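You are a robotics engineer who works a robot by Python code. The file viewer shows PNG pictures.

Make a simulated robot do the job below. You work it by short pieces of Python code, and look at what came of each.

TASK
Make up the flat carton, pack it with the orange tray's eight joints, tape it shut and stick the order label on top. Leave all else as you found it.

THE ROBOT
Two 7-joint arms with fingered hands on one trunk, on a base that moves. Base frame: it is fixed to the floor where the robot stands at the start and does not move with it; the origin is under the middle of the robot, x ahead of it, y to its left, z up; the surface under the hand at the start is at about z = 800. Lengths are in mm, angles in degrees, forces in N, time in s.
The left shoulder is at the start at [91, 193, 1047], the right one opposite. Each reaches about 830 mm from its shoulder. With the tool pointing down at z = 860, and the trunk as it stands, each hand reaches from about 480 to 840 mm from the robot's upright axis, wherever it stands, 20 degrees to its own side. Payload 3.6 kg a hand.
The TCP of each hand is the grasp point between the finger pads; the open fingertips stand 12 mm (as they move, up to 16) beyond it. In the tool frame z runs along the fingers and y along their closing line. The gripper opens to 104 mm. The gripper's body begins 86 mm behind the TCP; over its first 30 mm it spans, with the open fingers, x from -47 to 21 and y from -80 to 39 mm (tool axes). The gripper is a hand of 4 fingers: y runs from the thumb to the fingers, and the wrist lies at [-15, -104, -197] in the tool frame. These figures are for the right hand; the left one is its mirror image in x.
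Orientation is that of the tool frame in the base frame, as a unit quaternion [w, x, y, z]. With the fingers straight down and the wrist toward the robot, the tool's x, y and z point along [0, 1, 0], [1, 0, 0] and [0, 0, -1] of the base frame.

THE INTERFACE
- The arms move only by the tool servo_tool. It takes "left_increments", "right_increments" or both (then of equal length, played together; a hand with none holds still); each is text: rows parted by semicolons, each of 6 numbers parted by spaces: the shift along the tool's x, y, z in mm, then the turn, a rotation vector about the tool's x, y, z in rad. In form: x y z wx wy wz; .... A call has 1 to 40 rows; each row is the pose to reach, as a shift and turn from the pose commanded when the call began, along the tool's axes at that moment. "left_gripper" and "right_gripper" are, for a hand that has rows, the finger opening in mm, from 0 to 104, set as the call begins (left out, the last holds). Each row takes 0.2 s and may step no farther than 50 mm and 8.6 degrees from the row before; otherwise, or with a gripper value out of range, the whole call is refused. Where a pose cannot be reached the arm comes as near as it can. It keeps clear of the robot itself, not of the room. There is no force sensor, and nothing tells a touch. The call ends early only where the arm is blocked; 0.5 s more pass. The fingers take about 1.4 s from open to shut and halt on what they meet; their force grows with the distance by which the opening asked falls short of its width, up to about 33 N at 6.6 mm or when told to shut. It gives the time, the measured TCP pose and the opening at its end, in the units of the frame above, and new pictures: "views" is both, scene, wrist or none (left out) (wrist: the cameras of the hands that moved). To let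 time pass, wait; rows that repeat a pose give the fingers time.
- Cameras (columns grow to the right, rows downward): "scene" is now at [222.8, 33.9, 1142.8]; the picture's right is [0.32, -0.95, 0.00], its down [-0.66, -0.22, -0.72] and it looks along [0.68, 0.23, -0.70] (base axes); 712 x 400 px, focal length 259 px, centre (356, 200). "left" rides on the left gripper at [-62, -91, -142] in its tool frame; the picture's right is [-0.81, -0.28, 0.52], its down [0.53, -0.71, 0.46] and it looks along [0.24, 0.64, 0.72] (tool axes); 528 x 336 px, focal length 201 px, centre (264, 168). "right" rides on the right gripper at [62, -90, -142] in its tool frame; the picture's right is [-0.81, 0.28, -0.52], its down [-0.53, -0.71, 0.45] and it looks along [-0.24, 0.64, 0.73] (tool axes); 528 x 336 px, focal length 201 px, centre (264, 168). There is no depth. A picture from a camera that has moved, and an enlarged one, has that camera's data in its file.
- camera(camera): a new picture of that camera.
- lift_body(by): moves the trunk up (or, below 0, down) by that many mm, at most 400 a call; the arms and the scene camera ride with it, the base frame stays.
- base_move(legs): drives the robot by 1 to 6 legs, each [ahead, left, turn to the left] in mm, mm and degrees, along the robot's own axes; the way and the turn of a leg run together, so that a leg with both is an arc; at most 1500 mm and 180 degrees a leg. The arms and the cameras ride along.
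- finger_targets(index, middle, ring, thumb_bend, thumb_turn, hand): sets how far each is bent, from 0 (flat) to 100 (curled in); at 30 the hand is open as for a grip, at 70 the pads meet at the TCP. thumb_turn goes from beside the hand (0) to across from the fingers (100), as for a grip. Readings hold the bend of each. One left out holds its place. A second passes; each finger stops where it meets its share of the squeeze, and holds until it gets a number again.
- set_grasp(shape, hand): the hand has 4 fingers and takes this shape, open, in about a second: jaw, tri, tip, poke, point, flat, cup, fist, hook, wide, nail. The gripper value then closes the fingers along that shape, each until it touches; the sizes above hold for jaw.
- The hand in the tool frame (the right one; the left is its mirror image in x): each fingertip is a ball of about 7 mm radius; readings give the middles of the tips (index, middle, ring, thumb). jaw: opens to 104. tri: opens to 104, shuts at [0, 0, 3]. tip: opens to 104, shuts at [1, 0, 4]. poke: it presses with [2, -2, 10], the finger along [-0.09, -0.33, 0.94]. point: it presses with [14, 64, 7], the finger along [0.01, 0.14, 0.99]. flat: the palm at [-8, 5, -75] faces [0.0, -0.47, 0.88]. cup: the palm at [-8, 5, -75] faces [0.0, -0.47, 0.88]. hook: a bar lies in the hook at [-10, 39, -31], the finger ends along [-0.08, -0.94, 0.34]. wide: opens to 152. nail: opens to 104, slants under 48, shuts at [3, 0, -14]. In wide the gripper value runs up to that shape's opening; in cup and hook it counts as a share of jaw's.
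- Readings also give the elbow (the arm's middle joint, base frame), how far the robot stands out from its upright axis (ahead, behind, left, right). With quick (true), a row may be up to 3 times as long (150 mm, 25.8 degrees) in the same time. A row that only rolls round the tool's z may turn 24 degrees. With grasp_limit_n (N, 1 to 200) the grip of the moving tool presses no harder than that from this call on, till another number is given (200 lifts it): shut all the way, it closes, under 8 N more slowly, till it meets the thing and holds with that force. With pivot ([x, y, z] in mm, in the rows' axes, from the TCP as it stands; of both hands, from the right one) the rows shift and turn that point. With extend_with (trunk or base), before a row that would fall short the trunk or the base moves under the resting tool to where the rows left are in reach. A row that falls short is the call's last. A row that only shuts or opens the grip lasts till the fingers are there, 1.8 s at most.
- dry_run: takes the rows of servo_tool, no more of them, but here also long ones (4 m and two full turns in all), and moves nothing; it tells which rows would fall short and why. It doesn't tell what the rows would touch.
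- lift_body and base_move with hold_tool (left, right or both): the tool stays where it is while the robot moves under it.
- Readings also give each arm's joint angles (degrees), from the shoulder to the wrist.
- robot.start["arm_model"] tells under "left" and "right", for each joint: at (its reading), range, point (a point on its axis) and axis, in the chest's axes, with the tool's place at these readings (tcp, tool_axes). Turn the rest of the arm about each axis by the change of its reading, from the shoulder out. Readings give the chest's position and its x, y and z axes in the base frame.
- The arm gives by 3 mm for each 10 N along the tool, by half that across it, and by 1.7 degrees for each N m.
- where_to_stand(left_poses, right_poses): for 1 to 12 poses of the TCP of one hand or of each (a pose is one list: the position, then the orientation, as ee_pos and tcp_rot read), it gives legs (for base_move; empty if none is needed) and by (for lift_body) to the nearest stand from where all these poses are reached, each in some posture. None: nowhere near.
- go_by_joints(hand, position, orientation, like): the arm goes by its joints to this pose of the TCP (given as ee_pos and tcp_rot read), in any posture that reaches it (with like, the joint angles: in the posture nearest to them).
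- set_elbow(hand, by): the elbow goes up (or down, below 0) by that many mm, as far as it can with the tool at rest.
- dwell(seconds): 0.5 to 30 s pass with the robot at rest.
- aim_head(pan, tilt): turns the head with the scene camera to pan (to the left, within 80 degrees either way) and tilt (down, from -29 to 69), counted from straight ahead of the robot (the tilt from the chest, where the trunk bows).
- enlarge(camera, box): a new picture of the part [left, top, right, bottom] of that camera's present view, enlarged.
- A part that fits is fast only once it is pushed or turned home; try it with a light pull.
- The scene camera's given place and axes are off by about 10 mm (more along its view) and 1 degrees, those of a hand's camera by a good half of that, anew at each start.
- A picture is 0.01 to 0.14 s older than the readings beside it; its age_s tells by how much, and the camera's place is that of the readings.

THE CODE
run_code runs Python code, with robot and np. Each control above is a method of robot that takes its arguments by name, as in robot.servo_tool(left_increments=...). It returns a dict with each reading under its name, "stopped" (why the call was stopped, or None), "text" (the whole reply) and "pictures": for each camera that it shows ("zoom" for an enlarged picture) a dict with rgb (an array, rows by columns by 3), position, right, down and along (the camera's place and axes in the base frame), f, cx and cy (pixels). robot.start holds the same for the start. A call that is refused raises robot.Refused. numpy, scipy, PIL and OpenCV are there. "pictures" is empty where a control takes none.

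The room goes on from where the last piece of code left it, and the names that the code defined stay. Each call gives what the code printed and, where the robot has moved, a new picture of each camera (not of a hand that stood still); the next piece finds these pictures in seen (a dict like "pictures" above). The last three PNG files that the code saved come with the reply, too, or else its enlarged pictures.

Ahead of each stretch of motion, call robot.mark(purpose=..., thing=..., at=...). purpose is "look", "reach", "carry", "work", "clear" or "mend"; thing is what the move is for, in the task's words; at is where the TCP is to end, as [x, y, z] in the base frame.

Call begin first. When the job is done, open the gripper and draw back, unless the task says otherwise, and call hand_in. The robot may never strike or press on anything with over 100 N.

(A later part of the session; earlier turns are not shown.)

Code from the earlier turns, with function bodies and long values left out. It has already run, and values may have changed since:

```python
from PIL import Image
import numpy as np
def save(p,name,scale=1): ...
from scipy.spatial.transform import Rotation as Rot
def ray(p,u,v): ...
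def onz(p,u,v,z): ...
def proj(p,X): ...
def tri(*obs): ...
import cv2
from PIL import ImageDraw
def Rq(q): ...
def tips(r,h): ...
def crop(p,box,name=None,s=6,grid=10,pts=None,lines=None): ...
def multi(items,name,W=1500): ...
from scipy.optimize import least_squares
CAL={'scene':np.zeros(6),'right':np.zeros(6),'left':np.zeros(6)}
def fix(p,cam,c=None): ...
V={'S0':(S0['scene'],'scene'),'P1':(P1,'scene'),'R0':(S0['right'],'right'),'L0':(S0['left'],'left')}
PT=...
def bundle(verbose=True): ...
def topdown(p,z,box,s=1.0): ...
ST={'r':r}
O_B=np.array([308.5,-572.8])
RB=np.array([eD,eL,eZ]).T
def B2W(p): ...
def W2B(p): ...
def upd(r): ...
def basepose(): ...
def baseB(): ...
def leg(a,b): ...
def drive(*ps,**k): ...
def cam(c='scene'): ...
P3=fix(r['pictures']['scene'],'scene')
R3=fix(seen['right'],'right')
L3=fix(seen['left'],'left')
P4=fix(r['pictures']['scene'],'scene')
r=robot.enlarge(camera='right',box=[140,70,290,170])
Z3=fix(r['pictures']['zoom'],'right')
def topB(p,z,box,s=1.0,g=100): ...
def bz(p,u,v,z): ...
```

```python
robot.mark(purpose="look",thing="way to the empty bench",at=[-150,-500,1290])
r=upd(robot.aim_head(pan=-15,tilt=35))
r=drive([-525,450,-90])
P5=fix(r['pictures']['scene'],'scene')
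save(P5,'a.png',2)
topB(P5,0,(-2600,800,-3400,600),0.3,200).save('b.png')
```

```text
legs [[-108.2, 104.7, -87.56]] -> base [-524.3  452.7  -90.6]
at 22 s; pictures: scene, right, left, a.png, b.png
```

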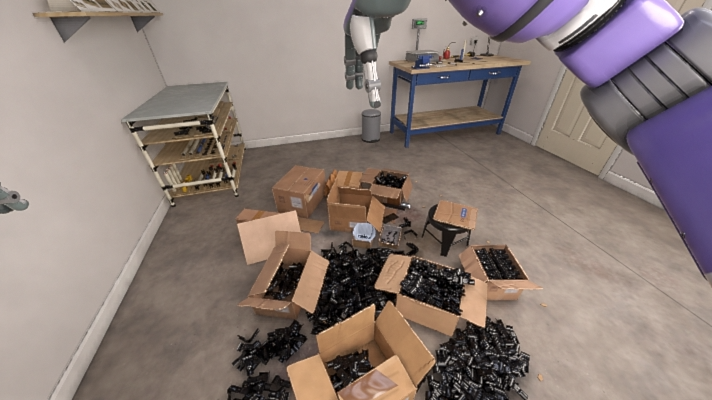

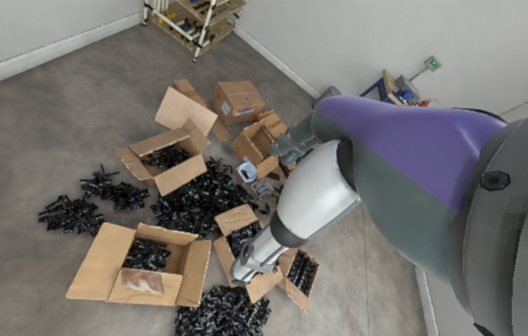

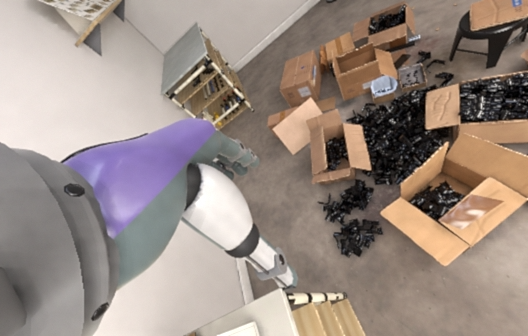

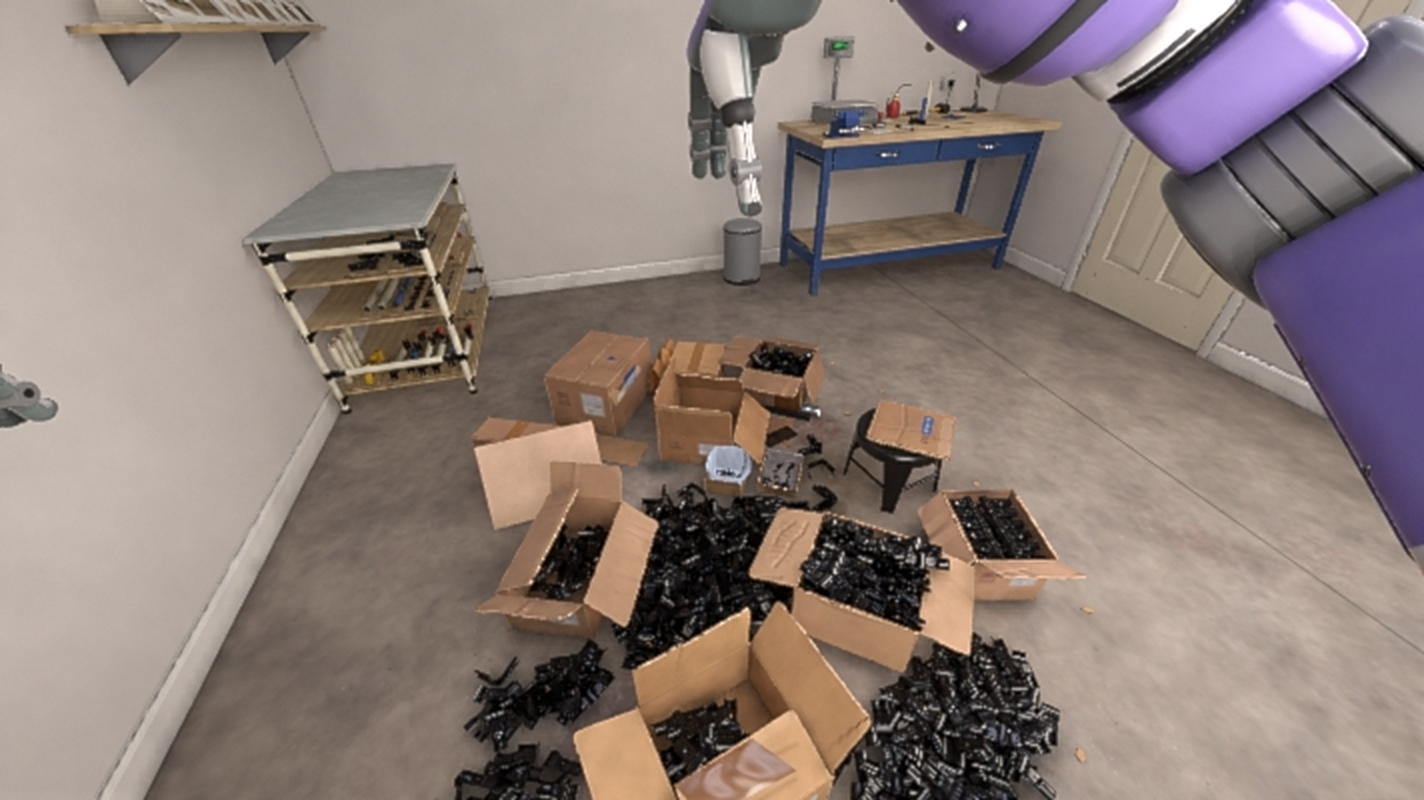

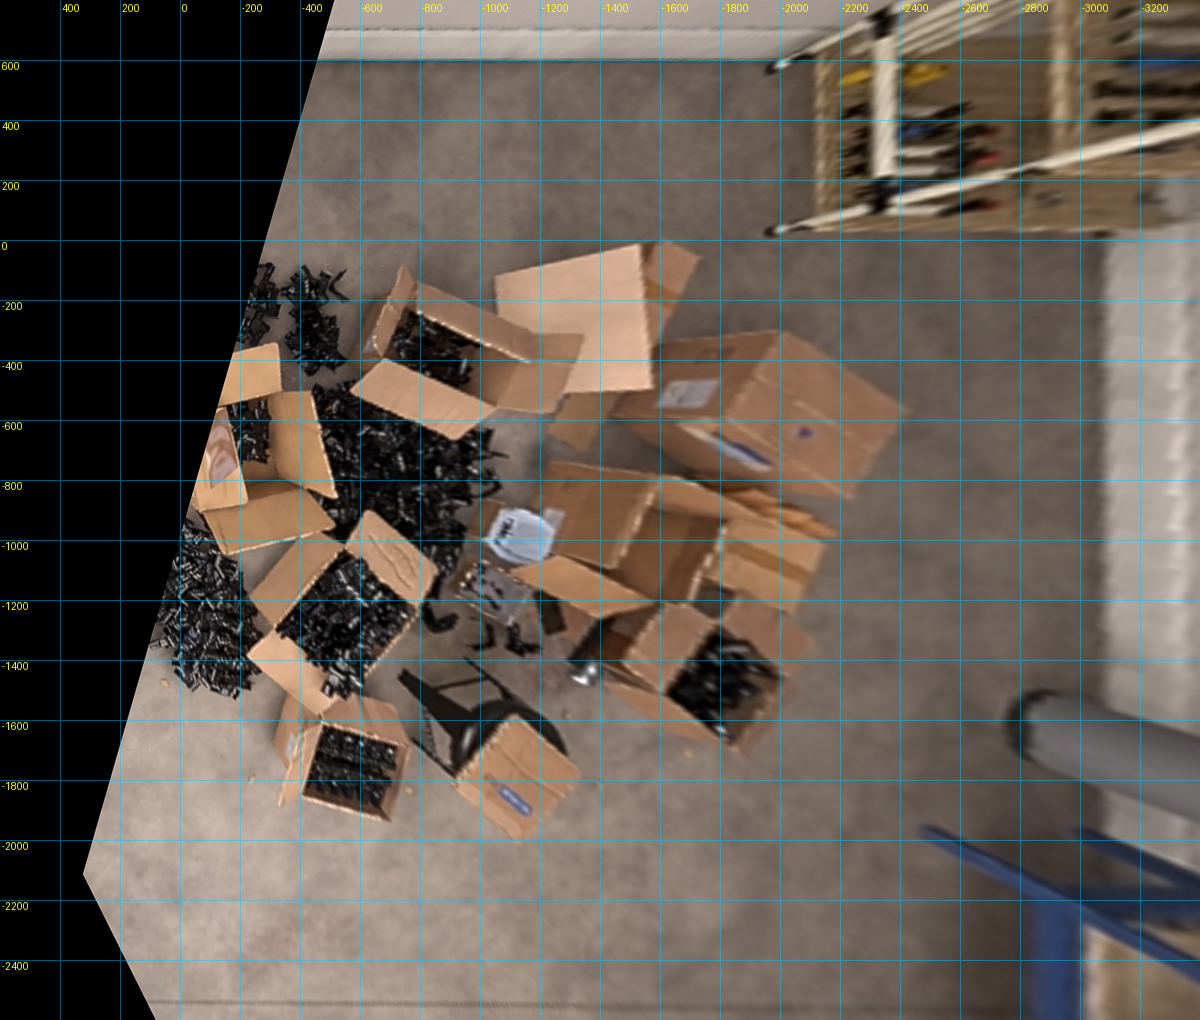

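```python
R5=fix(seen['right'],'right'); L5=fix(seen['left'],'left')
def triB(*o):
    X,e=tri(*o); return W2B(X).round(1),e
print('flap near',triB((R5,66,297),(L5,445,265)))
print('flap far',triB((R5,104,222),(L5,381,212),(P5,287,367)))
print('flap hinge',triB((R5,108,300),(L5,470,246)))
multi([(P3,(340,130,545,275),5,10)],'a.png')
multi([(R3,(40,65,290,260),4,10),(L3,(295,0,528,190),3,10)],'b.png')
multi([(P4,(0,55,240,345),4,10)],'c.png')
```

```text
flap near (array([-444.6,   64.2,  233.9]), [0.2, 0.2])
flap far (array([-376. , -220. ,  236.3]), [4.6, 4.0, 4.9])
flap hinge (array([-580.2,   36. ,  156.2]), [0.8, 0.8])
at 22 s; pictures: a.png, b.png, c.png
```

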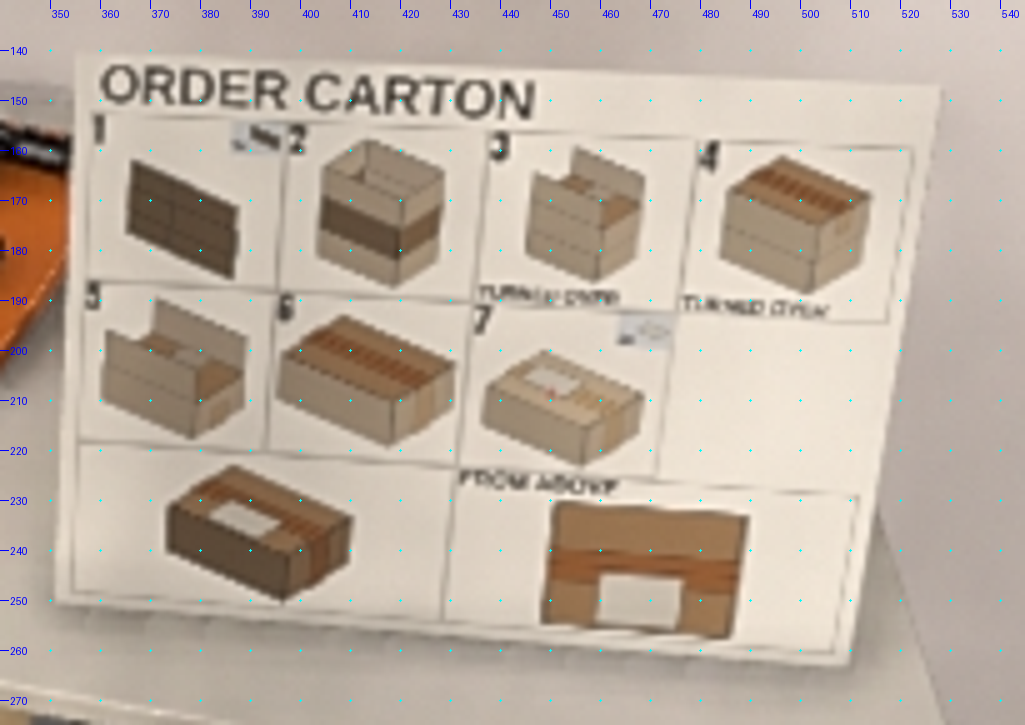

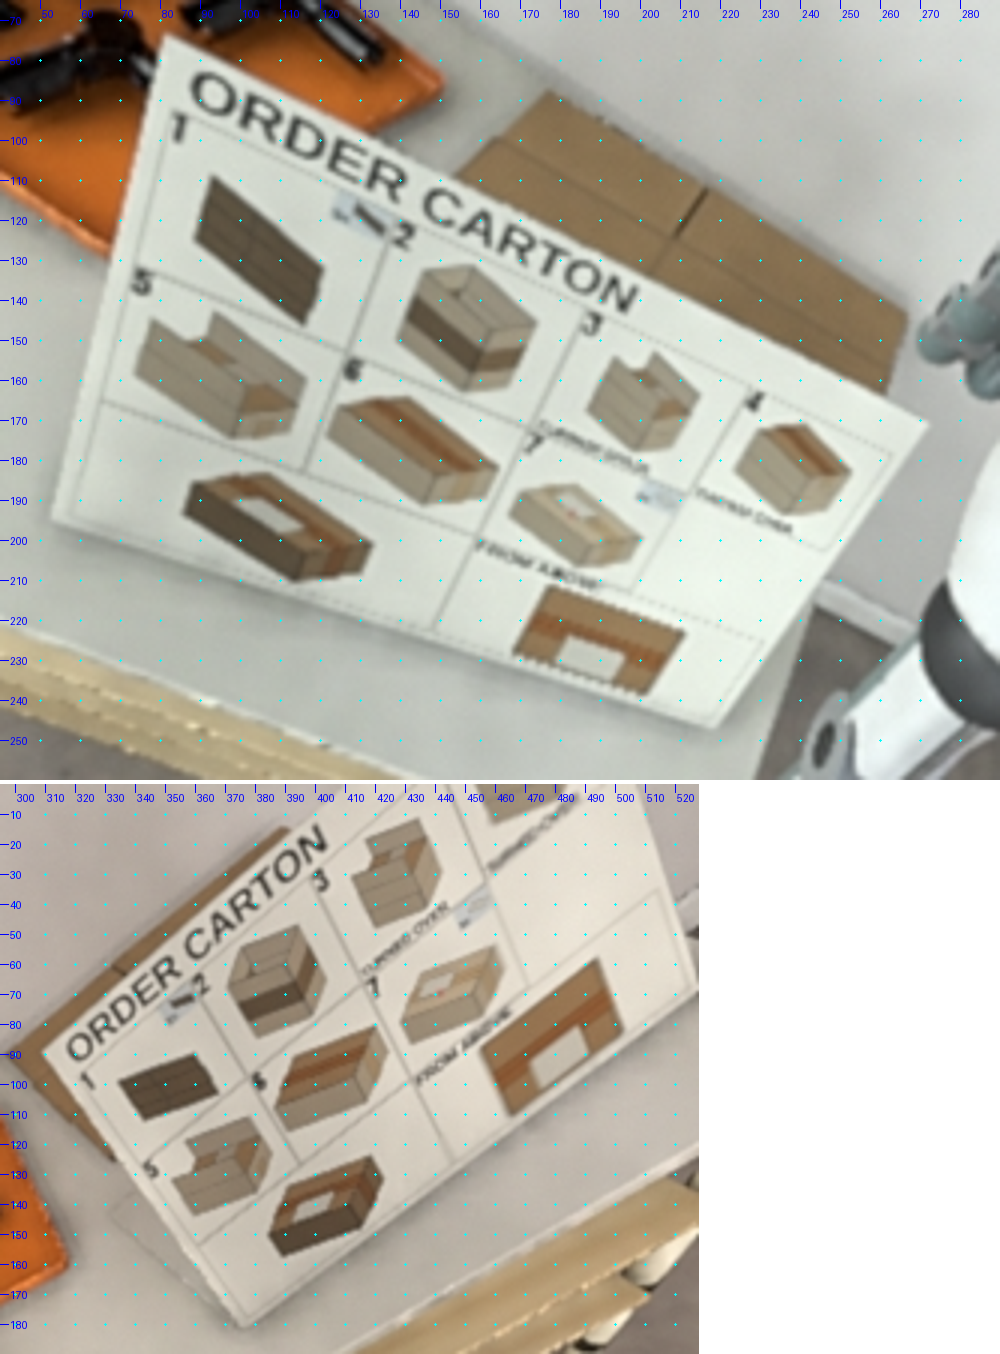

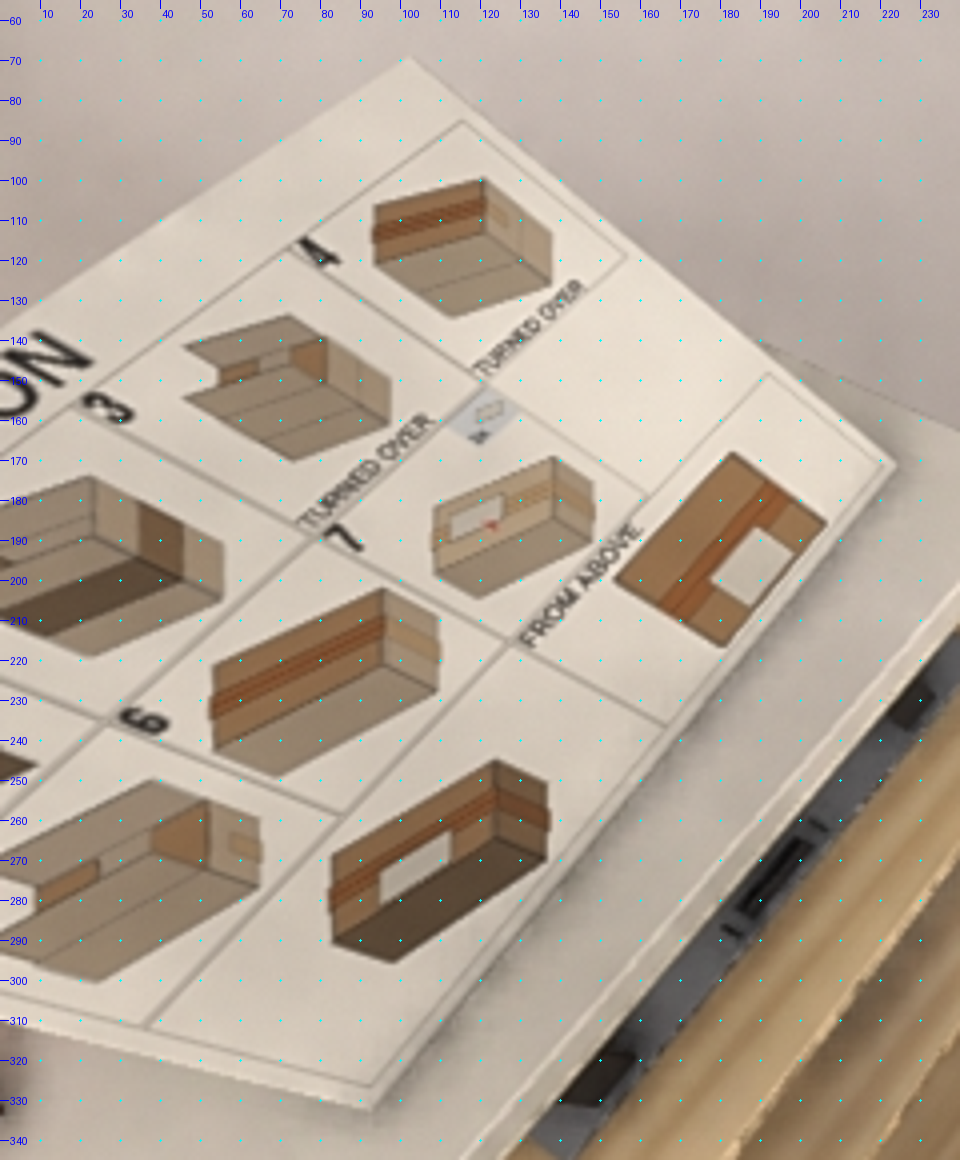

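```python
V.update({'P3':(P3['raw'],'scene'),'P4':(P4['raw'],'scene'),'R3':(R3['raw'],'right'),'L3':(L3['raw'],'left')})
PT['boardBL'].update(P3=(351,250.5),P4=(93,332.5),R3=(52.5,194.5),L3=(376.5,181.3))
PT['boardTL']=dict(S0=(641.5,52),P3=(355,140.7),R3=(81,73.3),L3=(308.5,88.3))
PT['boardTR']=dict(P3=(528,147.3),P4=(102.5,69),R3=(272.7,170.7))
PT['boardBR']=dict(P1=(544,225),P3=(509.7,263),P4=(224,171),R3=(218,247))
PT['cartBL']=dict(S0=(589,125),R3=(177,87.7))
W=bundle(False); print(CAL)
for n in W: print(n,W2B(W[n]),{k:(proj(fix(*V[k]),W[n])-uv).round(1).tolist() for k,uv in PT[n].items()} if 'board' in n else '')
P3,P4,R3,L3=[fix(*V[k]) for k in ['P3','P4','R3','L3']]
print('foot',bz(L3,331.5,141,802),bz(fix(*V['R0']),245,201,802))
print('carton FL',bz(L3,332,126,806),bz(fix(*V['R0']),267.5,199.5,806))
AM=robot.start['arm_model']
def fk(h,q,full=False):
    m=AM[h]; R=np.eye(3); t=np.zeros(3); pts=[];axs=[]
    for i in range(7):
        a=np.array(m['axis'][i]); a/=np.linalg.norm(a); p=np.array(m['point'][i])
        pts.append(R@p+t); axs.append(R@a)
        Ri=Rot.from_rotvec(a*np.radians(q[i]-m['at'][i])).as_matrix()
        t=R@(p-Ri@p)+t; R=R@Ri
    P=R@np.array(m['tcp'])+t; Rt=R@np.array(m['tool_axes']).T
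    return (P,Rt,np.array(pts),np.array(axs)) if full else (P,Rt)
def chest(r=None):
    r=r or ST['r']; return np.array(r['chest position']),np.array(r['chest axes']).T
for h in ['left','right']:
    P,Rt,pts,axs=fk(h,ST['r'][h+'_joint angles'],True); c,C=chest()
    print(h,c+C@P,ST['r'][h+'_ee_pos'],c+C@pts[3],ST['r'][h+'_elbow'])
    print((pts-P)@Rt); print((axs@Rt).round(2).tolist())
```

```text
{'scene': array([ -6.4,  -0.5, -40.3,  -0.7,  -0.5,   0.9]), 'right': array([ 0.9,  3.5,  5.4, -0.9,  0.1, -0.2]), 'left': array([ 2.1, -0.9, -2.2,  0.2, -0.1,  0.9])}
labFL [ 23.5 817.5 872.6] 
labFR [ 17.8 740.7 871.9] 
labBR [132.4 732.2 874.2] 
labBL [137.7 809.1 875.3] 
boxFR [ 50.8 718.4 800.4] 
boxFL [ 58.4 835.  799.6] 
boxBR [157.8 711.1 801.1] 
trayFL [267.9 880.7 823. ] 
trayBR [550.4 495.7 802. ] 
corner [ 605.9 1118.5  798.7] 
boardBL [ 56.2 456.7 804.5] {'S0': [-0.3, -0.3], 'P1': [0.6, -0.1], 'R0': [-0.7, -0.1], 'P3': [0.3, -0.1], 'P4': [-0.4, -0.4], 'R3': [0.3, 0.8], 'L3': [-0.1, 0.5]}
hub [232.7 998.8 859.7] 
boardTL [ 205.3  472.8 1064.6] {'S0': [-0.2, -0.4], 'P3': [0.4, -0.5], 'R3': [0.1, 0.6], 'L3': [0.1, 0.3]}
boardTR [ 251.4   52.7 1061.8] {'P3': [0.1, -0.1], 'P4': [0.0, 0.0], 'R3': [-0.1, -0.1]}
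boardBR [ 98.   39.6 805.2] {'P1': [-0.1, -0.1], 'P3': [-0.4, 0.1], 'P4': [-0.0, -0.1], 'R3': [0.4, 0.4]}
cartBL [581.5 436.4 806.9] 
foot [252.2 471.  802. ] [248.5 476.  802. ]
carton FL [300.1 437.8 806. ] [301.  436.5 806. ]
left [ 116.1 -491.1 1209.9] [117.1, -489.1, 1211.2] [ 349.5 -304.  1203.7] [351.5, -305.3, 1206.8]
[[-196.4 -387.1  -35.5]
 [-128.4 -387.1  -35.4]
 [ -42.7 -354.3  -17. ]
 [ 153.5 -256.7    6.3]
 [ 123.8 -194.9  -61.9]
 [  15.  -104.5 -197.3]
 [  15.   -71.4 -153.4]]
[[-1.0, -0.0, -0.0], [0.0, 0.49, -0.87], [-0.92, -0.35, -0.2], [-0.38, 0.6, 0.71], [0.56, -0.46, 0.69], [-0.82, -0.46, 0.35], [-0.0, -0.6, -0.8]]
right [-351.9 -438.3 1290. ] [-351.0, -437.1, 1290.8] [-467.  -137.3 1327.2] [-467.7, -137.4, 1328.7]
[[  11.3 -500.9   44.3]
 [ -56.7 -500.9   44.3]
 [-110.1 -426.7   24.7]
 [-213.  -241.8  -36.9]
 [-161.  -182.2  -92.4]
 [ -15.  -104.5 -197.3]
 [ -15.   -71.4 -153.3]]
[[-1.0, 0.0, 0.0], [0.0, 0.26, 0.97], [-0.57, 0.79, -0.21], [-0.34, -0.46, -0.82], [0.75, 0.4, -0.54], [0.65, -0.61, 0.46], [-0.0, 0.6, 0.8]]
at 22 s; pictures: none, as the robot has not moved
```

```python
def unit(v): v=np.array(v,float); return v/np.linalg.norm(v)
def ori(z,y):
    z=unit(z); y=np.array(y,float); y=unit(y-z*(y@z)); return np.array([np.cross(y,z),y,z]).T
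def rot(ax,deg): return Rot.from_rotvec(unit(ax)*np.radians(deg)).as_matrix()
DOWN=ori([0,0,-1],[1,0,0])
def tool(tilt=0,yaw=0,roll=0):
    "fingers down, tilted forward by tilt, rolled about the heading by roll (+ = fingers to the left), then turned to the left by yaw"
    return rot([0,0,1],yaw)@rot([1,0,0],roll)@rot([0,1,0],-tilt)@DOWN
def meas(h,r=None):
    r=r or ST['r']; return W2B(r[h+'_ee_pos']),RB.T@Rq(r[h+'_tcp_rot']).as_matrix()
CMD={}
def sync(hs=('left','right')):
    for h in hs: CMD[h]=meas(h)
sync()
def chestB(base=None,lift=None):
    if base is None and lift is None:
        c,C=chest(); return W2B(c),RB.T@C
    if base is None: base=baseB()
    if lift is None: lift=curlift()
    fx=np.interp(lift,[-275,0,197,261],[120,77,31,15]); z=np.interp(lift,[-275,0,197,261],[790,1059,1253,1316]); bow=np.interp(lift,[-275,0,197,261],[55,35.5,20.1,15])
    Rz=rot([0,0,1],base[2]); return np.r_[base[:2],0]+Rz@[fx,0,z],Rz@rot([0,1,0],bow)
def curlift(): return -275-ST['r']['trunk travel left (down, up)'][0]
def ik(h,p,R,q0,ch,it=40,margin=3):
    c,C=ch; p=C.T@(np.array(p,float)-c); R=C.T@R
    lim=np.array(AM[h]['range']); q=np.array(q0,float)
    for k in range(it):
        P,Rt,pts,axs=fk(h,q,True)
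        e=np.r_[(p-P)/200,Rot.from_matrix(R@Rt.T).as_rotvec()]
        if np.linalg.norm(e)<2e-3: break
        J=np.vstack([np.cross(axs,P-pts).T/200,axs.T])
        w=np.ones(7)
        for _ in range(2):
            Jw=J*w; dq=w*(Jw.T@np.linalg.solve(Jw@Jw.T+0.003*np.eye(6),e))
            qq=q+np.degrees(dq); bad=((qq<lim[:,0]+margin)&(dq<0))|((qq>lim[:,1]-margin)&(dq>0))
            if not bad.any(): break
            w[bad]=0.02
        m=np.abs(dq).max()
        if m>0.4: dq*=0.4/m
        q=np.clip(q+np.degrees(dq),lim[:,0]+margin,lim[:,1]-margin)
    P,Rt,pts,axs=fk(h,q,True)
    return q,np.linalg.norm(p-P),np.degrees(np.linalg.norm(Rot.from_matrix(R@Rt.T).as_rotvec())),pts@C.T+c
def interp(a,b,t):
    return a[0]+(b[0]-a[0])*t, Rot.from_rotvec(Rot.from_matrix(b[1]@a[1].T).as_rotvec()*t).as_matrix()@a[1]
def dist(a,b): return np.linalg.norm(a[0]-b[0]),np.degrees(np.linalg.norm(Rot.from_matrix(b[1]@a[1].T).as_rotvec()))
def path(start,wps,v=40,w=7.5):
    "waypoints (p,R[,v]) -> rows"
    out=[];a=start
    for wp in wps:
        b=(np.array(wp[0],float),a[1] if wp[1] is None else wp[1]); vv=wp[2] if len(wp)>2 else v
        d,an=dist(a,b); n=max(1,int(np.ceil(max(d/vv,an/w)-1e-6)))
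        out+=[interp(a,b,(i+1)/n) for i in range(n)]; a=b
    return out
def simulate(h,rows,q0=None,ch=None,show=True,every=1):
    q=np.array(ST['r'][h+'_joint angles'] if q0 is None else q0); ch=ch or chestB(); out=[]
    for i,(p,R) in enumerate(rows):
        q,e,ea,pts=ik(h,p,R,q,ch); out.append((q,e,ea,pts))
        if show and (i%every==0 or i==len(rows)-1): print(i,p.round(0),'err %.0f %.0f'%(e,ea),'q',q.round(0),'elb',pts[3].round(0),'wr',pts[5].round(0))
    return out
def rowtxt(c,rows):
    return '; '.join(' '.join('%.2f'%x for x in c[1].T@(p-c[0]))+' '+' '.join('%.5f'%x for x in Rot.from_matrix(c[1].T@R).as_rotvec()) for p,R in rows)
def show():
    r=ST['r']
    for h in ['left','right']:
        p,R=meas(h); d=p-CMD[h][0]
        print(h,p,'off',d,'%.1f deg'%dist(meas(h),CMD[h])[1],'w',r[h+'_grip_width'],'q',np.round(r[h+'_joint angles']),'elb',W2B(r[h+'_elbow']).round(0))
    print('base',baseB(),'lift',curlift(),'t',r['time_s'])
def dry(L=None,R=None):
    k={}
    if L: k['left_increments']=rowtxt(CMD['left'],L)
    if R: k['right_increments']=rowtxt(CMD['right'],R)
    t=robot.dry_run(**k)['text']; print(t); return t
def play(L=None,R=None,gl=None,gr=None,**kw):
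    n=max(len(L or []),len(R or []))
    rows={h:list(x)+[x[-1]]*(n-len(x)) for h,x in (('left',L),('right',R)) if x}
    for s in range(0,n,40):
        k=dict(kw)
        for h in rows: k[h+'_increments']=rowtxt(CMD[h],rows[h][s:s+40])
        if s==0:
            if gl is not None: k['left_gripper']=gl
            if gr is not None: k['right_gripper']=gr
        r=upd(robot.servo_tool(**k))
        if r['stopped']:
            print(r['text'][:600]); sync(rows); return False
        for h in rows: CMD[h]=rows[h][s:s+40][-1]
    return True
def go(L=None,R=None,v=40,**kw):
    return play(path(CMD['left'],L,v) if L else None,path(CMD['right'],R,v) if R else None,**kw)
def keep(f,*a,**k):
    "run a body move and carry the commanded poses along"
    off={h:(meas(h)[1].T@(CMD[h][0]-meas(h)[0]),meas(h)[1].T@CMD[h][1]) for h in CMD}
    r=upd(f(*a,**k))
    for h in CMD:
        p,R=meas(h); CMD[h]=(p,R) if r['stopped'] else (p+R@off[h][0],R@off[h][1])
    return r
def mark(purpose,thing,p): robot.mark(purpose=purpose,thing=thing,at=[round(float(x),1) for x in B2W(p)])
# feasibility
ch=chestB([-330,340,0],60)
qr=ST['r']['right_joint angles']; ql=ST['r']['left_joint angles']
Rg=tool(-5,6.3)
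a=(np.array([220,263,1100.]),Rg)
print('right');simulate('right',[a,(np.array([220,263,1048.]),Rg),(np.array([200,263,1130.]),Rg),(np.array([170,100,1130.]),Rg),(np.array([140,-90,1130.]),Rg),(np.array([300,100,1130.]),Rg),(np.array([400,240,1100.]),Rg),(np.array([450,240,1048.]),Rg)],qr,ch)
print('left');Rl=tool(20,-15)
o=simulate('left',[(np.array([200,500,1000.]),Rl),(np.array([370,240,812.]),Rl),(np.array([200,240,812.]),Rl),(np.array([100,240,812.]),Rl),(np.array([30,240,812.]),Rl)],ql,ch)
```

```text
right
0 [ 220.  263. 1100.] err 0 0 q [ 129.   30.  -64.   97. -108.  102. -126.] elb [  28.   12. 1160.] wr [ 135.  239. 1306.]
1 [ 220.  263. 1048.] err 0 0 q [ 123.   33.  -66.  102. -111.   99. -123.] elb [  26.    0. 1131.] wr [ 135.  239. 1254.]
2 [ 200.  263. 1130.] err 0 0 q [ 132.   30.  -62.   98. -104.  106. -124.] elb [  25.   14. 1177.] wr [ 115.  238. 1336.]
3 [ 170.  100. 1130.] err 0 0 q [ 128.   55.  -54.  105.  -97.  106. -141.] elb [ -56.  -95. 1149.] wr [  85.   76. 1336.]
4 [ 140.  -90. 1130.] err 4 2 q [ 140.   78.  -69.   93.  -90.   98. -169.] elb [-165. -151. 1149.] wr [  53. -108. 1335.]
5 [ 300.  100. 1130.] err 0 0 q [ 138.   41.  -75.   71.  -99.   90. -157.] elb [ -10.  -36. 1192.] wr [ 215.   76. 1335.]
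6 [ 400.  240. 1100.] err 1 0 q [ 140.    4.  -89.   22.  -92.   77. -168.] elb [  46.  156. 1211.] wr [ 313.  216. 1305.]
7 [ 450.  240. 1048.] err 16 5 q [ 134.    3.  -93.   19.  -90.   66. -168.] elb [  55.  161. 1179.] wr [ 333.  213. 1242.]
left
0 [ 200.  500. 1000.] err 0 0 q [ 78.  49. -29. 132.  44. -84.  40.] elb [-76. 761. 982.] wr [  44.  557. 1150.]
1 [370. 240. 812.] err 0 0 q [ 85.  -1. -57.  64.   6. -53.  45.] elb [ 13. 505. 940.] wr [214. 297. 962.]
2 [200. 240. 812.] err 0 0 q [ 69.   9. -63. 107.  -6. -80.  54.] elb [-48. 556. 870.] wr [ 44. 297. 962.]
3 [100. 240. 812.] err 0 0 q [ 61.  10. -71. 123. -16. -92.  57.] elb [-85. 560. 843.] wr [-56. 297. 962.]
4 [ 30. 240. 812.] err 0 0 q [  56.    9.  -79.  131.  -26. -101.   58.] elb [-112.  553.  827.] wr [-126.  297.  962.]
at 22 s; pictures: none, as the robot has not moved
```

```python
mark("reach","instruction board (in the way of the carton)",[224,263,1050])
r=drive([-480,430,0],[-345,350,0])
r=upd(robot.lift_body(by=-130))
r=upd(robot.aim_head(pan=0,tilt=40))
sync(); show()
```

```text
legs [[52.6, 17.3, 90.63], [135.0, -80.0, 0.0]] -> base [-348.   348.2   -0.1]
left [  89.4  669.  1080.1] off [0. 0. 0.] 0.0 deg w 103.9 q [  88.   69.  -12.  124.   78. -108.   38.] elb [-152.  829. 1070.]
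right [ 202.6  212.4 1160.5] off [0. 0. 0.] 0.0 deg w 104.0 q [ 137.   37.  -62.   97. -107.  105. -127.] elb [ -14.  -13. 1191.]
base [-347.8  348.1   -0.1] lift 67.0 t 30.9
at 31 s; pictures: scene, right, left
```

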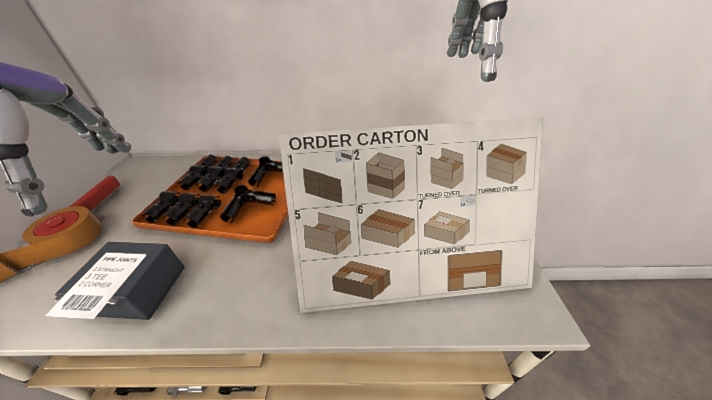

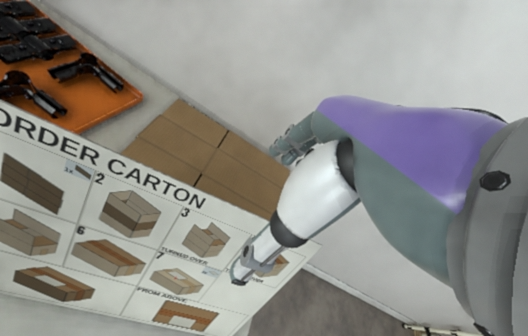

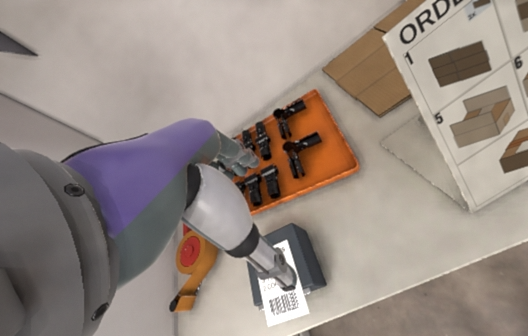

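```python
P6=fix(seen['scene'],'scene');R6=fix(seen['right'],'right');L6=fix(seen['left'],'left')
bd=[W[n] for n in ['boardBL','boardTL','boardTR','boardBR','boardBL']]
multi([(P6,(260,0,600,360),2,50,tips(ST['r'],'right'),[bd]),(R6,(0,80,340,336),2,50,None,[bd]),(L6,(310,0,528,230),3,50,None,[bd])],'a.png')
r=robot.enlarge(camera='left',box=[150,215,250,320]); ZG1=fix(r['pictures']['zoom'],'left'); save(ZG1,'b.png',2)
r=robot.enlarge(camera='scene',box=[0,170,160,300]); ZG2=fix(r['pictures']['zoom'],'scene'); save(ZG2,'c.png',2)
```

```text
at 31 s; pictures: a.png, b.png, c.png
```

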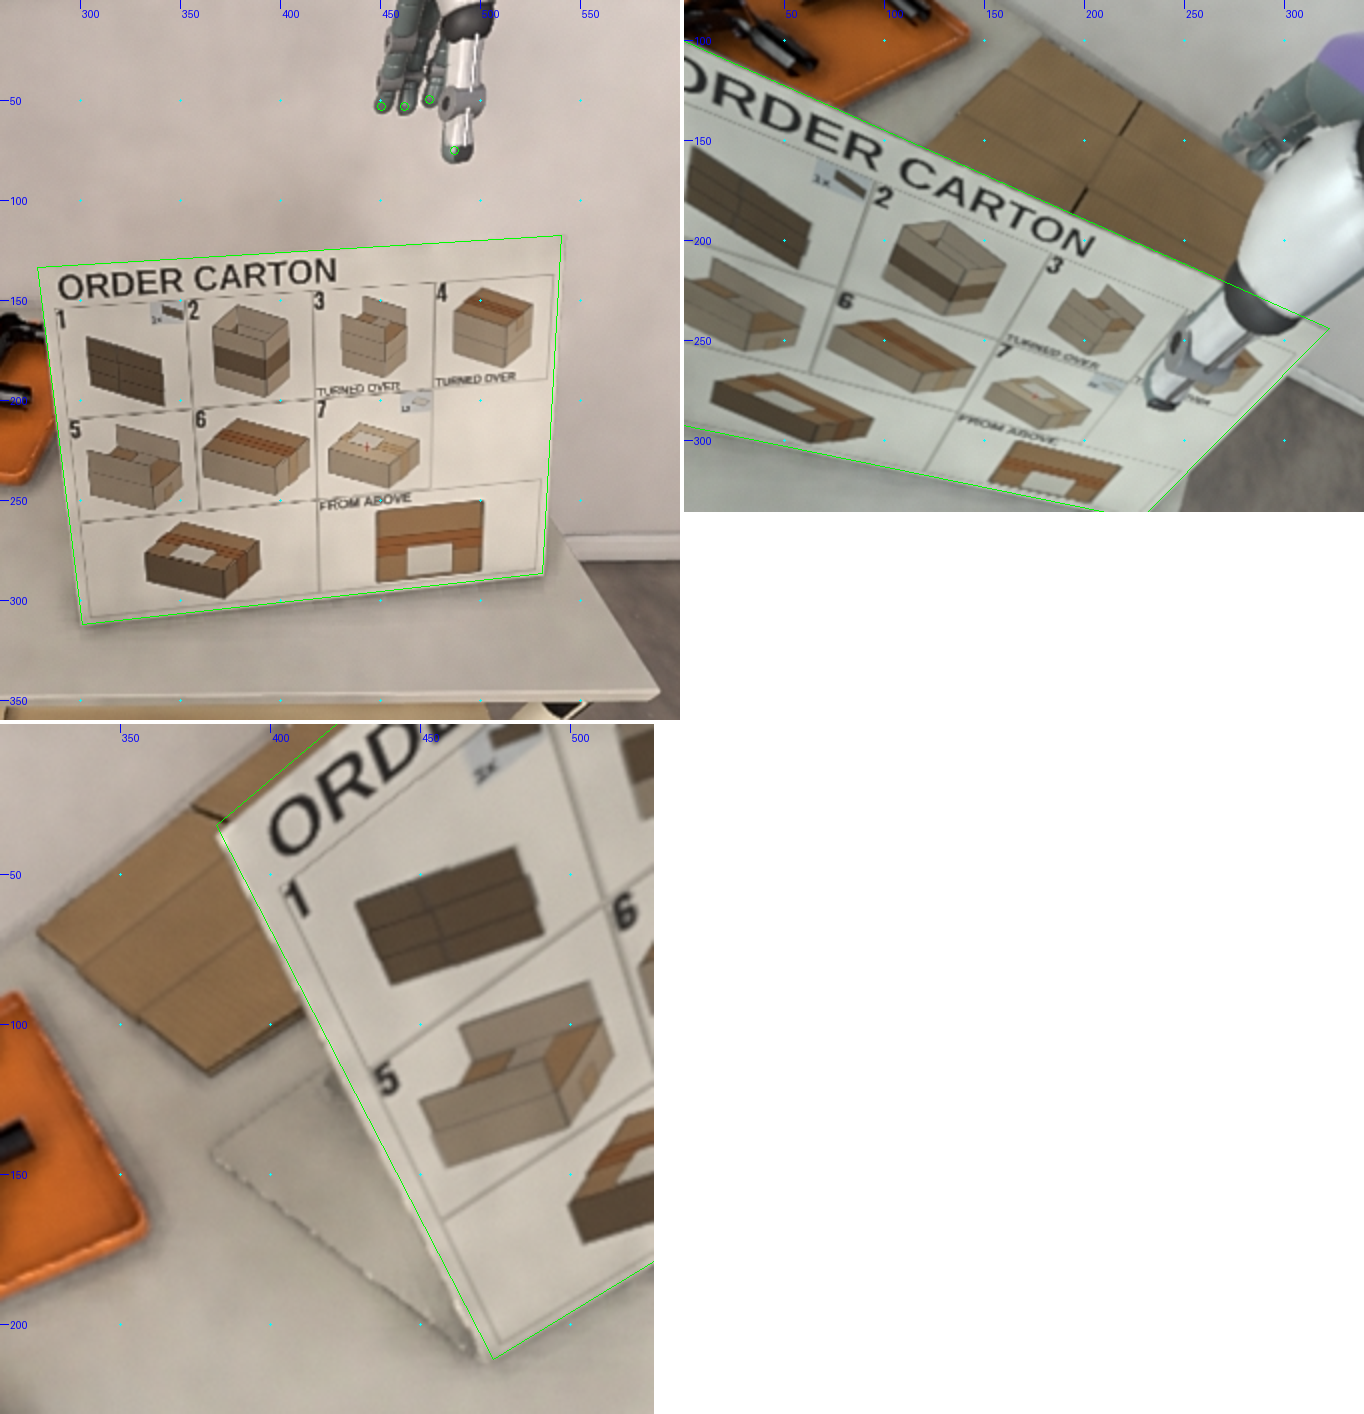

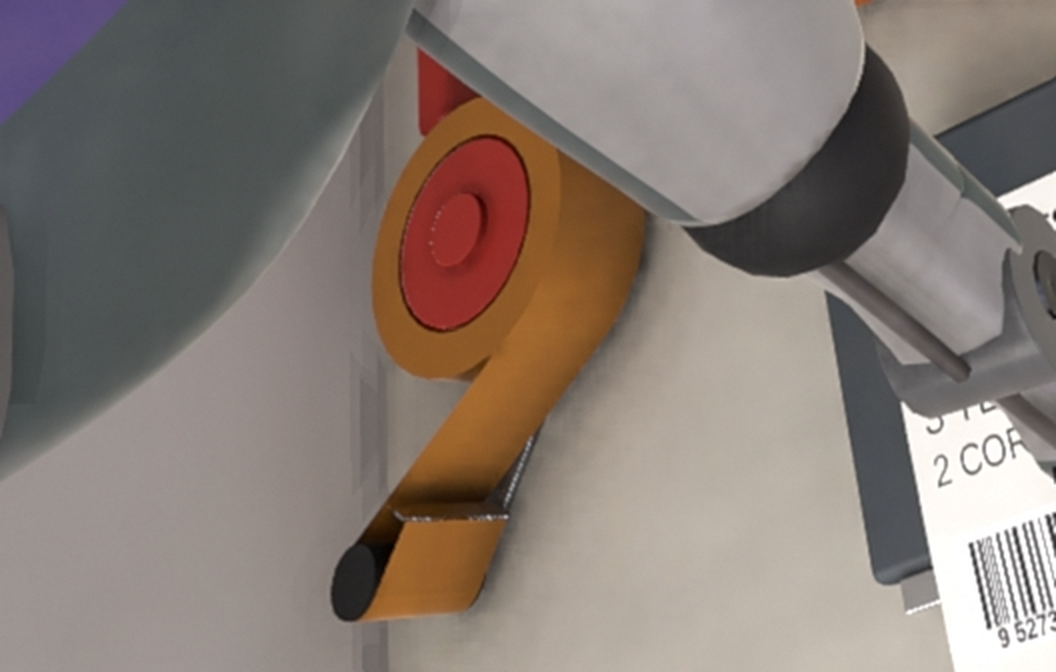

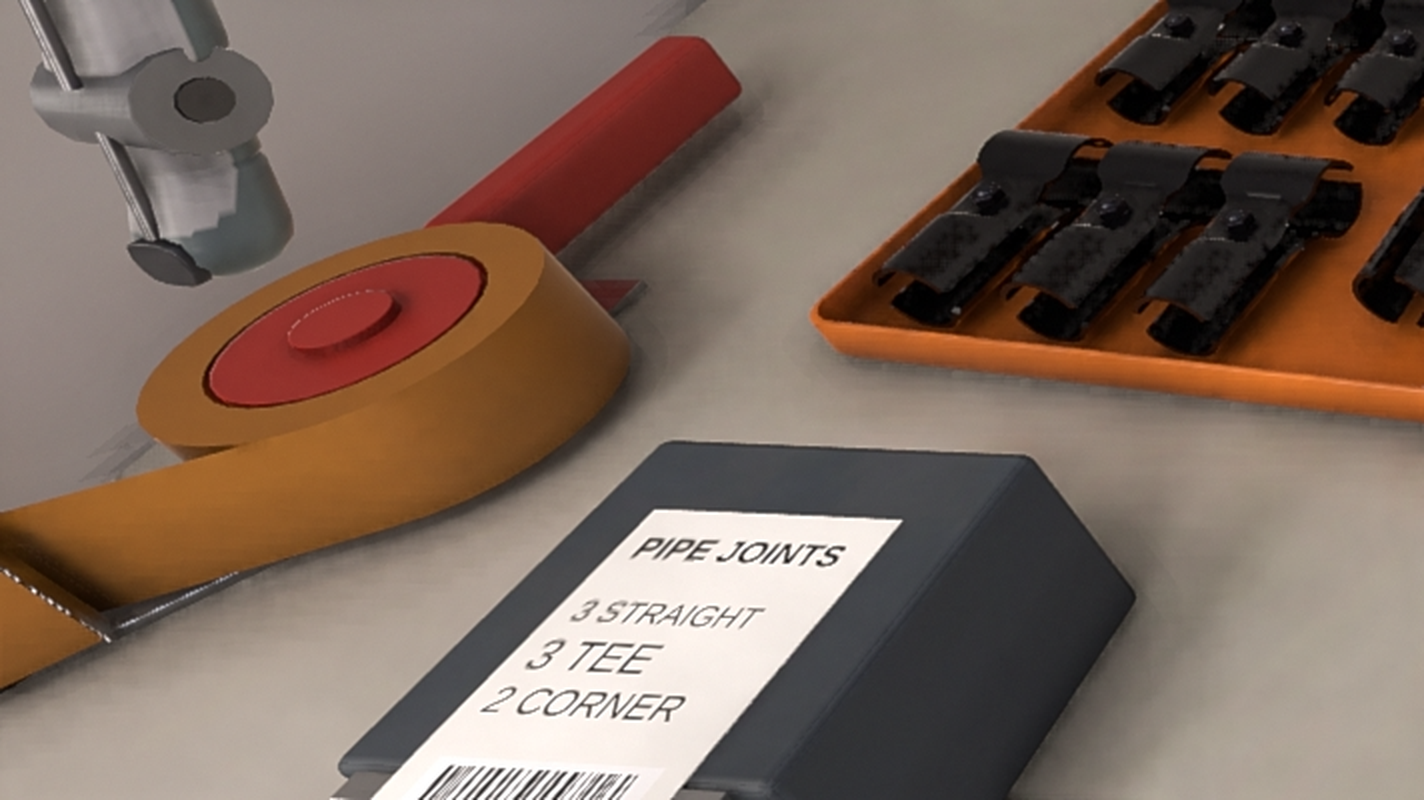

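```python
Rg=tool(-8,6.3)
pg=np.array([222,262,1051.])
rows=path(CMD['right'],[(pg+[4,0,45],Rg,35),(pg,Rg,18)])
dry(R=rows)
mark("reach","instruction board (in the way of the carton)",pg)
play(R=rows,gr=56)
play(R=[(pg,Rg)],gr=0)
show(); print(ST['r']['right_fingertips'])
A=cam('scene')
mark("carry","instruction board (aside, to free the carton)",pg+[0,0,8])
go(R=[(pg+[0,0,8],Rg)],v=4)
show(); print(ST['r']['right_fingertips'])
Bp=cam('scene')
multi([(A,(260,80,600,340),2,50,None,[bd]),(Bp,(260,80,600,340),2,50,None,[bd])],'a.png')
```

```text
every row is in reach
right fingertips at the last pose, as now bent (base frame): [[663.0, -410.0, 1041.0], [660.0, -426.0, 1040.0], [656.0, -443.0, 1044.0], [549.0, -389.0, 1058.0]]
left [  89.5  669.  1079.9] off [ 0.1 -0.1 -0.2] 0.0 deg w 103.9 q [  88.   69.  -11.  124.   78. -108.   38.] elb [-154.  831. 1071.]
right [ 220.8  261.4 1051.2] off [-1.2 -0.6  0.2] 0.5 deg w 0.9 q [ 127.   32.  -70.   95. -108.   96. -128.] elb [  11.   12. 1147.]
base [-347.8  348.1   -0.1] lift 67.0 t 34.7
[[5.0, 4.3, 3.4], [-11.1, 4.8, 4.0], [-27.7, 3.8, 2.1], [0.4, -9.2, 2.2]]
left [  89.6  669.  1079.9] off [ 0.2 -0.  -0.2] 0.0 deg w 103.9 q [  88.   69.  -11.  124.   78. -108.   38.] elb [-154.  831. 1071.]
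right [ 220.6  260.1 1060.7] off [-1.4 -1.9  1.7] 0.3 deg w 0.0 q [ 128.   32.  -69.   95. -107.   97. -128.] elb [   9.   12. 1154.]
base [-347.8  348.2   -0.1] lift 67.0 t 35.6
[[6.3, 4.4, 2.5], [-10.6, 2.5, 3.0], [-27.5, 1.8, 0.5], [1.4, -8.0, 2.9]]
at 36 s; pictures: scene, right, a.png
```

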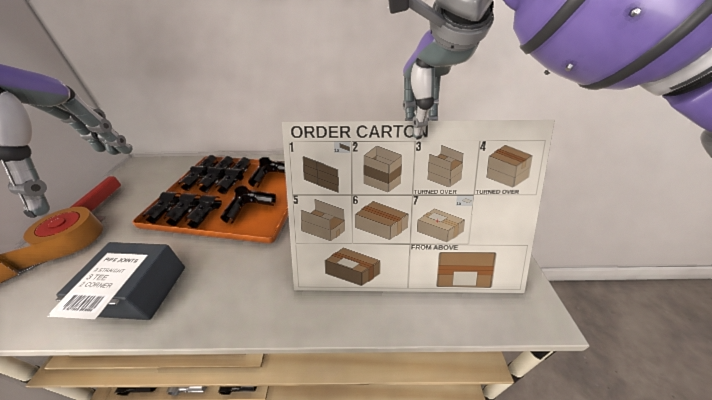

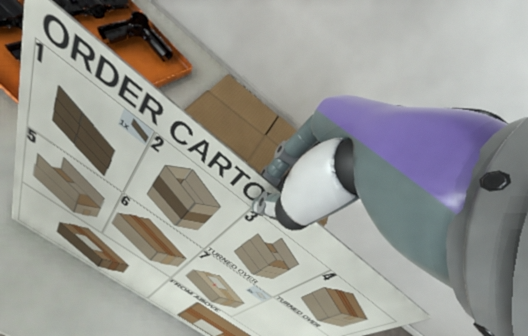

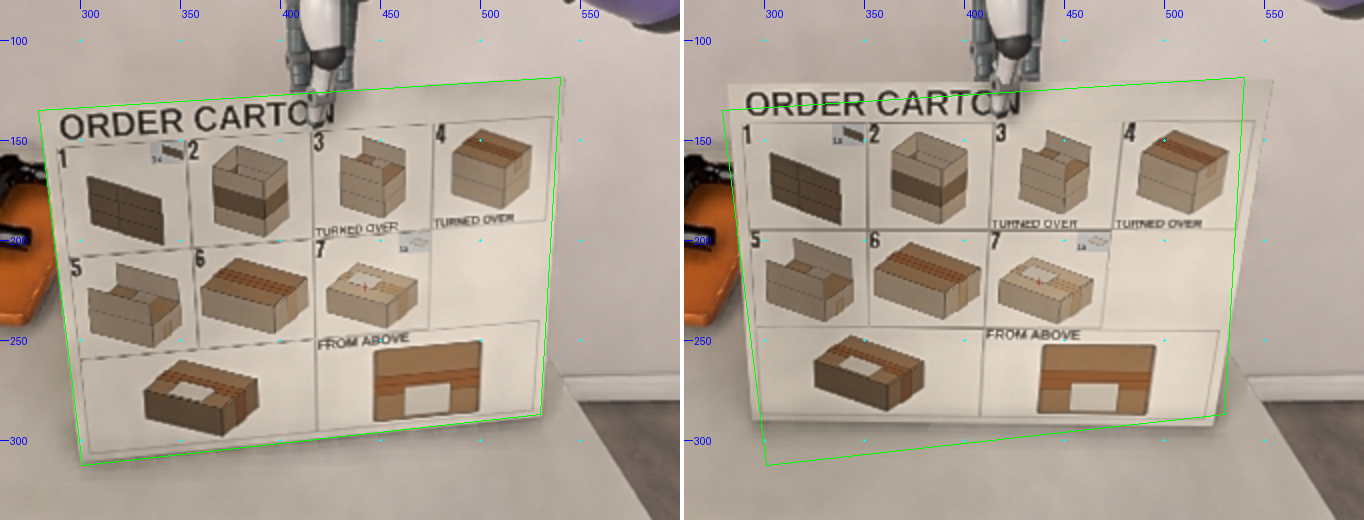

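```python
BW,BH=424.,300.
def boardpose(obs,x0=None):
    # obs: list of (pic,corner,u,v); frame: origin top centre, x = normal (back), y = left, z = up the sheet
    loc=dict(TL=[0,BW/2,0],TR=[0,-BW/2,0],BL=[0,BW/2,-BH],BR=[0,-BW/2,-BH])
    def Rm(x): return rot([0,0,1],x[3])@rot([1,0,0],x[5])@rot([0,1,0],x[4])
    f=lambda x:np.concatenate([proj(p,B2W(x[:3]+Rm(x)@loc[c]))-[u,v] for p,c,u,v in obs])
    s=least_squares(f,x0 if x0 is not None else [228,263,1063,0,25,0]); x=s.x
    print('top',x[:3],'yaw,lean,roll',x[3:],'res',np.abs(s.fun).max().round(1)); print({c:(x[:3]+Rm(x)@loc[c]).round(0).tolist() for c in loc}); return x
boardpose([(P6,'TL',279,133.5),(P6,'TR',542,117.5),(P6,'BL',299.5,312.5),(P6,'BR',532.5,287.5)])
Rr=fix(seen['right'],'right')
x=boardpose([(Bp,'TL',282,122),(Bp,'TR',554.5,120),(Bp,'BL',294,291.5),(Bp,'BR',525,293),(Rr,'BL',11,217),(Rr,'TR',430,319)])
Lc=cam('left'); crop(Lc,(310,0,528,230),'a.png',4,20)
```

```text
top [ 229.3  262.5 1063. ] yaw,lean,roll [ 5.7 30.9  0.2] res 0.2
{'TL': [208.0, 473.0, 1064.0], 'TR': [250.0, 52.0, 1062.0], 'BL': [55.0, 459.0, 806.0], 'BR': [97.0, 37.0, 805.0]}
top [ 227.6  262.  1071.7] yaw,lean,roll [-1.5 26.7  0.1] res 1.0
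{'TL': [233.0, 474.0, 1072.0], 'TR': [222.0, 50.0, 1071.0], 'BL': [99.0, 478.0, 804.0], 'BR': [87.0, 54.0, 803.0]}
at 36 s; pictures: a.png
```

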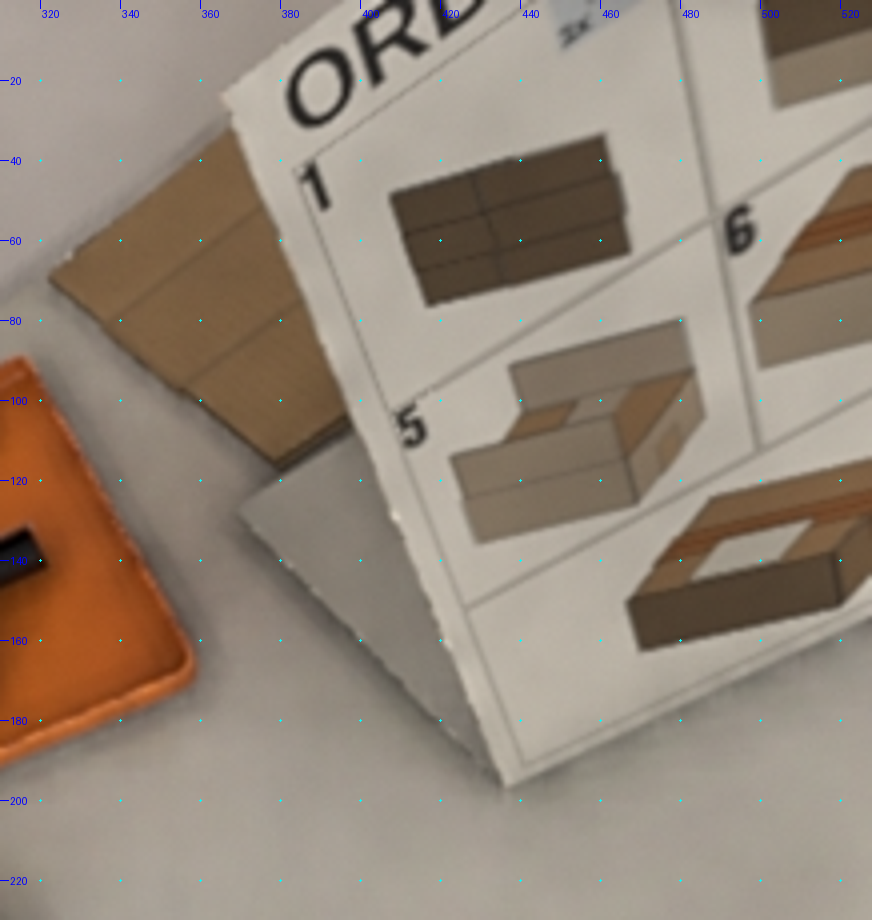

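```python
Rg2=tool(-12,0)
rows=path(CMD['right'],[(np.array([200,258,1085.]),Rg,12),(np.array([180,245,1110.]),tool(-12,6.3),15),(np.array([170,200,1115.]),tool(-12,6.3),25)])
dry(R=rows)
mark("carry","instruction board (aside, to free the carton)",[170,-30,1115])
play(R=rows); show(); print(ST['r']['right_fingertips'])
```

```text
every row is in reach
right fingertips at the last pose, as now bent (base frame): [[540.0, -438.0, 1112.0], [535.0, -454.0, 1112.0], [531.0, -470.0, 1114.0], [528.0, -440.0, 1115.0]]
left [  89.7  668.7 1080.1] off [ 0.3 -0.3  0. ] 0.0 deg w 103.9 q [  90.   69.  -12.  124.   78. -109.   38.] elb [-149.  830. 1066.]
right [ 168.3  198.3 1115.1] off [-1.7 -1.7  0.1] 0.2 deg w 0.0 q [ 138.   42.  -69.   98.  -94.  103. -131.] elb [ -26.  -30. 1184.]
base [-347.8  348.1   -0.1] lift 67.0 t 37.7
[[6.3, 4.4, 2.5], [-6.4, 1.3, 2.8], [-25.2, -2.8, -2.2], [3.2, -8.2, 2.3]]
at 38 s; pictures: scene, right
```

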